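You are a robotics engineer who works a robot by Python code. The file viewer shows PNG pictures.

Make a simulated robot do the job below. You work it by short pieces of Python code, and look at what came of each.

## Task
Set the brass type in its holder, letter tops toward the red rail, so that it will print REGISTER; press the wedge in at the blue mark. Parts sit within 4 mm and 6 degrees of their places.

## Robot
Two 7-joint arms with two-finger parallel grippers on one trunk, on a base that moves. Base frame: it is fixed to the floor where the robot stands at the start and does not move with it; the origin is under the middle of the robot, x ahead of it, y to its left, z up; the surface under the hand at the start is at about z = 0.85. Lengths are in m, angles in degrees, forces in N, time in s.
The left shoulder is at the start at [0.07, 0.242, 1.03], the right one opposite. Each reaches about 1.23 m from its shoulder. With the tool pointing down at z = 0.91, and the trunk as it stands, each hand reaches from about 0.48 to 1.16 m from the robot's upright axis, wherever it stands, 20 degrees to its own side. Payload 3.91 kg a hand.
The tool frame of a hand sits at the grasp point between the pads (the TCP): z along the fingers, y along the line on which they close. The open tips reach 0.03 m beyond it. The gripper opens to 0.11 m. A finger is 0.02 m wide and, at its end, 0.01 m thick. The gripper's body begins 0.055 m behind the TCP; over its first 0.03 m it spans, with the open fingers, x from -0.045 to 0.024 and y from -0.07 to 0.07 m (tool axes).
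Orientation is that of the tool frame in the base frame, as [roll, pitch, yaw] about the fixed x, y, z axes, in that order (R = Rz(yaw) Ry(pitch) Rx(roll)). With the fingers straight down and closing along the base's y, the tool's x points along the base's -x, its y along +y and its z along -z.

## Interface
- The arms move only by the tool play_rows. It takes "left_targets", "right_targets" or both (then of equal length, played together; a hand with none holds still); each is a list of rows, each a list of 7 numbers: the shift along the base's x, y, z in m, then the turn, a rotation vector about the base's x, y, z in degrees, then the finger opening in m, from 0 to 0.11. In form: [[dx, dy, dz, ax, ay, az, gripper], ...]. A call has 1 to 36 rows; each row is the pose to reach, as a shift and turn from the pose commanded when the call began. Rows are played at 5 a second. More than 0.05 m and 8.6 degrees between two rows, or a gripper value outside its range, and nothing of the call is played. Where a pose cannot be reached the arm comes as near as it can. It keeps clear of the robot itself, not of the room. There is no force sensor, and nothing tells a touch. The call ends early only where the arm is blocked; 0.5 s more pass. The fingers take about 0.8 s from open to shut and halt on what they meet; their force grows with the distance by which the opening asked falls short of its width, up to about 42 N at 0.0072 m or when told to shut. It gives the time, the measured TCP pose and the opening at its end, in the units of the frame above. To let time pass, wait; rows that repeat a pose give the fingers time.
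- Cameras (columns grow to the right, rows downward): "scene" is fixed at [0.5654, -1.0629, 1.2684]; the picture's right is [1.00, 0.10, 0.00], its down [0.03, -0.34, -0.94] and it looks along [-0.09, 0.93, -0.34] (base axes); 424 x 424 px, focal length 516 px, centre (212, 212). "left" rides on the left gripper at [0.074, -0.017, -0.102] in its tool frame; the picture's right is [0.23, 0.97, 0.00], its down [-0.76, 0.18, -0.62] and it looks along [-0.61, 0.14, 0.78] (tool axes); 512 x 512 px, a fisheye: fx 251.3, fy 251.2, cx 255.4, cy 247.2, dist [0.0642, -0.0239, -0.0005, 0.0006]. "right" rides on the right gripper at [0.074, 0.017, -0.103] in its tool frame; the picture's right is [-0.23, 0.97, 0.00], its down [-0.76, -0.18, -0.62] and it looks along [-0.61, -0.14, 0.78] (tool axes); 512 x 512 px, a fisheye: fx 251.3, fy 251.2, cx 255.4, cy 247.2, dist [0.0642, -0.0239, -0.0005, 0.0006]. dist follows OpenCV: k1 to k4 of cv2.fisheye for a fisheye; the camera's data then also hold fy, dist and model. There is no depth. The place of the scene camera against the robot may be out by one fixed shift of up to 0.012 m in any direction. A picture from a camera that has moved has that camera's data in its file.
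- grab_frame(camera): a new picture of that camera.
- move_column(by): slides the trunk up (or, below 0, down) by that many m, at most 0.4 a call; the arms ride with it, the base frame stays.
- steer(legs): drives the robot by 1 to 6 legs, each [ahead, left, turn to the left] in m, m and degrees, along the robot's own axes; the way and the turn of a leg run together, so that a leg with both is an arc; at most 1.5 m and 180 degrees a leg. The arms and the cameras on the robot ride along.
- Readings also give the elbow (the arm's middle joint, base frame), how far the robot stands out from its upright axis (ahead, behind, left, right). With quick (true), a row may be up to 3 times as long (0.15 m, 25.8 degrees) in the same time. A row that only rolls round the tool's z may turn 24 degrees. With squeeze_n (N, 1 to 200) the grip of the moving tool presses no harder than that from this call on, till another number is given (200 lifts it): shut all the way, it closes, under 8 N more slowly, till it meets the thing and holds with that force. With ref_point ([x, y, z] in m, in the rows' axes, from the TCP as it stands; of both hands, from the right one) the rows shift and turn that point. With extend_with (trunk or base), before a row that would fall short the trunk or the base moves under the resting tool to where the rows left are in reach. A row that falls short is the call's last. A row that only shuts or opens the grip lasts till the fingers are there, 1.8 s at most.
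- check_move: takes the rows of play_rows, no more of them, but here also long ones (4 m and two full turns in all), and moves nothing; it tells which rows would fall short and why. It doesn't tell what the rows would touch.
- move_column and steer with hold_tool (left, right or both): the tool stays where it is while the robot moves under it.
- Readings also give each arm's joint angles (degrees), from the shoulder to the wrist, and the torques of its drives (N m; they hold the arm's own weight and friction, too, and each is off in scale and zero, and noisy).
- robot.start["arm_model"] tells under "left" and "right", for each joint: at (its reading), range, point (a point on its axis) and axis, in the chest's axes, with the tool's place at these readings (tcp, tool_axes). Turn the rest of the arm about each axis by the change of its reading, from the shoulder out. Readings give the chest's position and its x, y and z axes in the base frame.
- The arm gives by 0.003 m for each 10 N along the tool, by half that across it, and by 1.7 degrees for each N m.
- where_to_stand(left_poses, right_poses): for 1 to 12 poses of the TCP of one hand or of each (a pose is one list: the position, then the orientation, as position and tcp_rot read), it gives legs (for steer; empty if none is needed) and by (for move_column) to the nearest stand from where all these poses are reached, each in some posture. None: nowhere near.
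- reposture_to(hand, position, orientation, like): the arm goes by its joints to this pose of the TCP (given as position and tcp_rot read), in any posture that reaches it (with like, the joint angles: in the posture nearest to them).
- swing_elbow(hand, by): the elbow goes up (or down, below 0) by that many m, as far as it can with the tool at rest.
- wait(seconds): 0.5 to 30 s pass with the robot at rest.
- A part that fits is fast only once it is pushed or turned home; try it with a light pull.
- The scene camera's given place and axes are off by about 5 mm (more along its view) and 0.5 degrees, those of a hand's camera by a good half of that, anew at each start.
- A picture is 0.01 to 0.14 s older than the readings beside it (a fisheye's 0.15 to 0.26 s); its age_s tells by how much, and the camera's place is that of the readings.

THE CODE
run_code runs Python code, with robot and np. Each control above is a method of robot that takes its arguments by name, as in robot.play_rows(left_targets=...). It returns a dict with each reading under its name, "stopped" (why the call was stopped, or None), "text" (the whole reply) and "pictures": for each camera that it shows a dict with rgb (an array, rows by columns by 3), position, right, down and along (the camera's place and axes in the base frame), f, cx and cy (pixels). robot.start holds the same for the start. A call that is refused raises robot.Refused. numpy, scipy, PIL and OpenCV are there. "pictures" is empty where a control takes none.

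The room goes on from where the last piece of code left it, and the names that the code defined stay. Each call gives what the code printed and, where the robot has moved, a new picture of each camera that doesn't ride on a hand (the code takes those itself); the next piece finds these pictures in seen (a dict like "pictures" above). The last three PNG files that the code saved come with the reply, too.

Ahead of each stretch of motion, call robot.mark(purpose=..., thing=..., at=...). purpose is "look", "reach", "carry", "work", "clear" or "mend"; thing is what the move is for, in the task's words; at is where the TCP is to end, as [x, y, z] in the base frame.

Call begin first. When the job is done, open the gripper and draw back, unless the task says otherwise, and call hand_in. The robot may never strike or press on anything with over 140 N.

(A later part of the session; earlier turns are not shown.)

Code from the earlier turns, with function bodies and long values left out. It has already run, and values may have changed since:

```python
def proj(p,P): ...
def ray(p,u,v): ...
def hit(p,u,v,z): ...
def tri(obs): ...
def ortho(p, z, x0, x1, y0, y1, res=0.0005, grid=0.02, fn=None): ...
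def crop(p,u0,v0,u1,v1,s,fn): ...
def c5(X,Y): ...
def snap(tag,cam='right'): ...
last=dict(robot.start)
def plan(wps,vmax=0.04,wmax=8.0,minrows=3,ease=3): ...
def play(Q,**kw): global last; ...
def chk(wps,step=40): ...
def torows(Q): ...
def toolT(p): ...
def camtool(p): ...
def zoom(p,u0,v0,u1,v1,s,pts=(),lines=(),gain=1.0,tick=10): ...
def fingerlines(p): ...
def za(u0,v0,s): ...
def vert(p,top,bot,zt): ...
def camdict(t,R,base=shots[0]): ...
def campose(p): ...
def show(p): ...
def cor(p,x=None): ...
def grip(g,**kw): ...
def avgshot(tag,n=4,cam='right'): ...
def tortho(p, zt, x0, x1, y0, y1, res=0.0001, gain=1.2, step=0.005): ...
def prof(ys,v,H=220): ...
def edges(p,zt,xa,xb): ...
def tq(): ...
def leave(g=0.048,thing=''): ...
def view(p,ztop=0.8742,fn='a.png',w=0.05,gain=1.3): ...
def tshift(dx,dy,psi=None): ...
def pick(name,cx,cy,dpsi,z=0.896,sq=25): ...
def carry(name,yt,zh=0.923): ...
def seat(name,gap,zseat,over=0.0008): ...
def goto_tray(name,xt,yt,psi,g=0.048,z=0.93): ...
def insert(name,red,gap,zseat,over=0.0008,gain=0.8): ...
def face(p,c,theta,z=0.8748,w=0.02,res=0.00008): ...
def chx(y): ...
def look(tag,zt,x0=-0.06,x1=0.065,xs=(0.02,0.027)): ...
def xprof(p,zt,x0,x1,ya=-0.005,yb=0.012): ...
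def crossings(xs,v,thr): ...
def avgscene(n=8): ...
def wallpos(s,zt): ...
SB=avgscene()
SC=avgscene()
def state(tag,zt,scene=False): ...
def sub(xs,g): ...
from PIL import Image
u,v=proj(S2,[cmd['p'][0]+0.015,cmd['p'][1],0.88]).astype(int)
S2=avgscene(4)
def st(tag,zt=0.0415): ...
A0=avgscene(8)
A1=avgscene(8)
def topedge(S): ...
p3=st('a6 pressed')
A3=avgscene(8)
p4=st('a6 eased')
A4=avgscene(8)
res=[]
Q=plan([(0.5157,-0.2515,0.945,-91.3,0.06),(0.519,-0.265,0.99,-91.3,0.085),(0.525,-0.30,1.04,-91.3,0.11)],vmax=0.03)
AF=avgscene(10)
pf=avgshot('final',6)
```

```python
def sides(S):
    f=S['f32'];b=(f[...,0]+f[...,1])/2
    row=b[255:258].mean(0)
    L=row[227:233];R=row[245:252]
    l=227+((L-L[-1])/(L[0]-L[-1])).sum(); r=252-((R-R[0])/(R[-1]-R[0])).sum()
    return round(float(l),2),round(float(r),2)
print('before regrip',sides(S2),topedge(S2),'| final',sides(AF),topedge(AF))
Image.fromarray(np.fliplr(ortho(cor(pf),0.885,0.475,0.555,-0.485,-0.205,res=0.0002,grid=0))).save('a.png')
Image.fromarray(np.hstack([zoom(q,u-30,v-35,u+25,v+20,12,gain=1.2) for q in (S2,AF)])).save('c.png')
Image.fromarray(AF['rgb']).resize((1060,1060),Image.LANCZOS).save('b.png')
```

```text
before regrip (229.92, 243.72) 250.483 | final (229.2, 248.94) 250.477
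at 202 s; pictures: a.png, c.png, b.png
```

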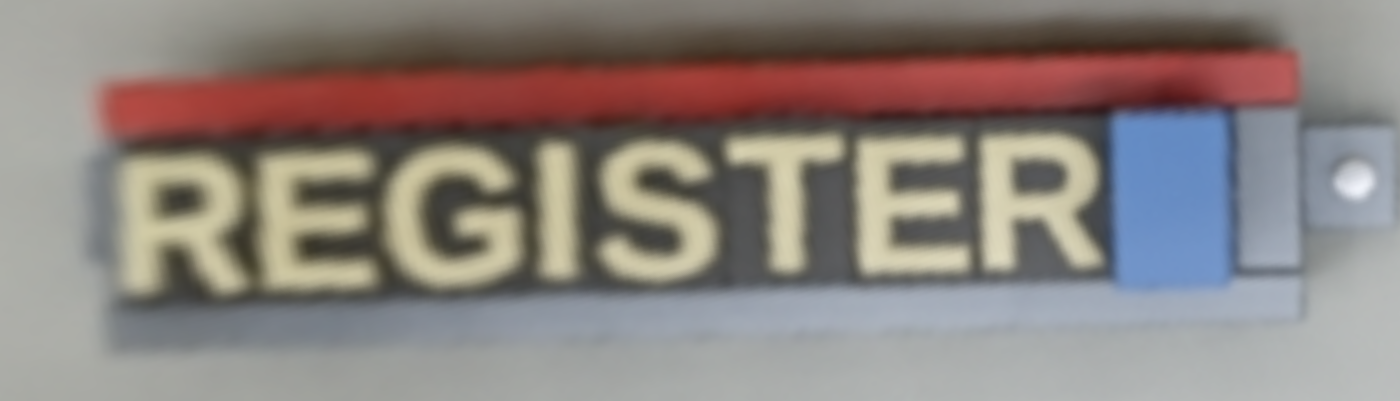

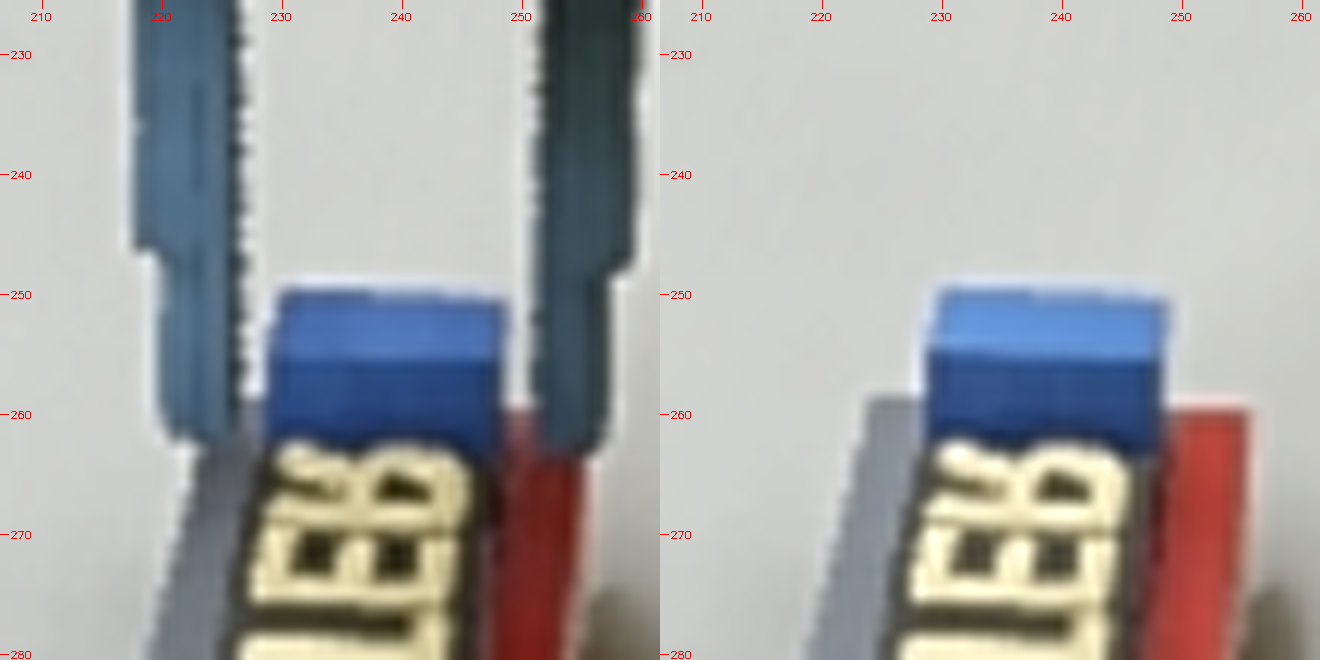

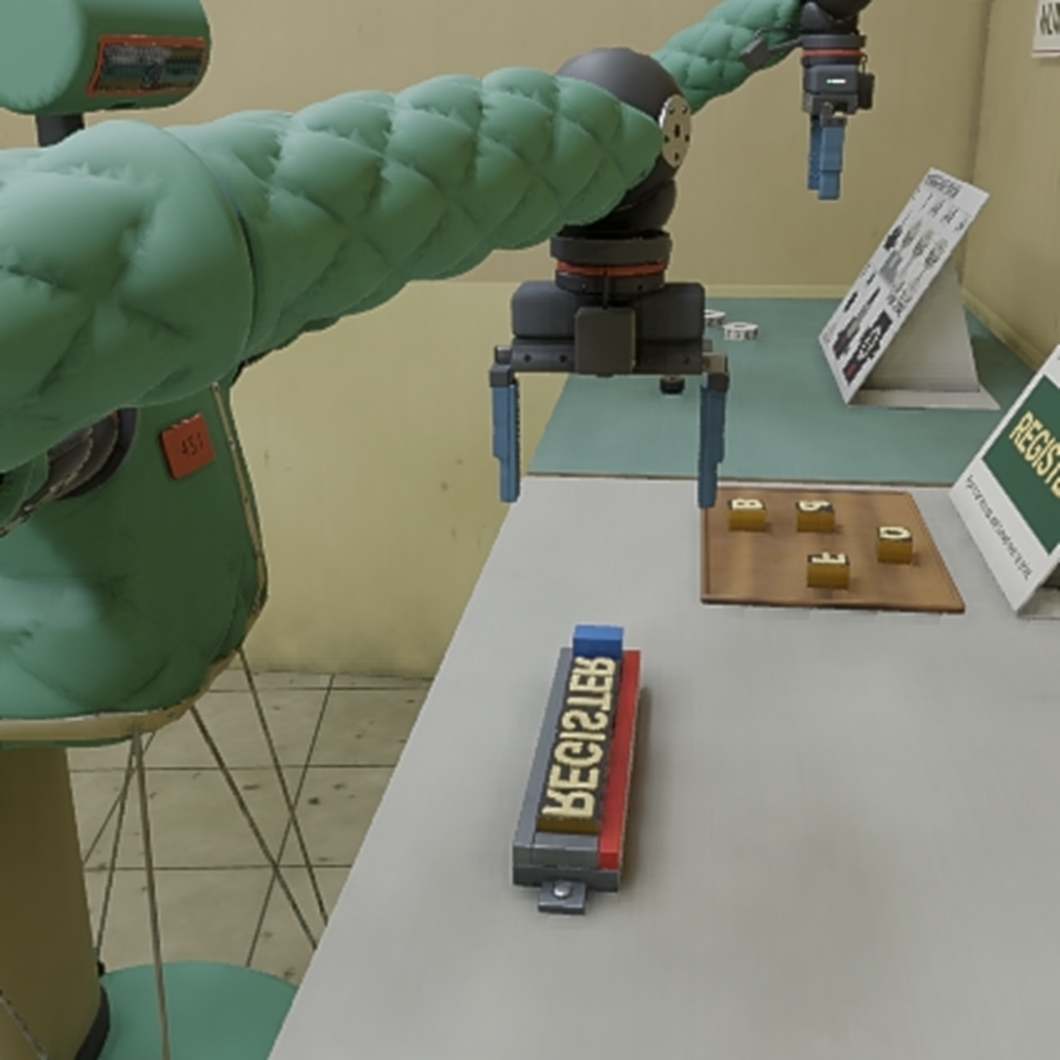

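Request:
hand_in()

```text
Handed in.
```

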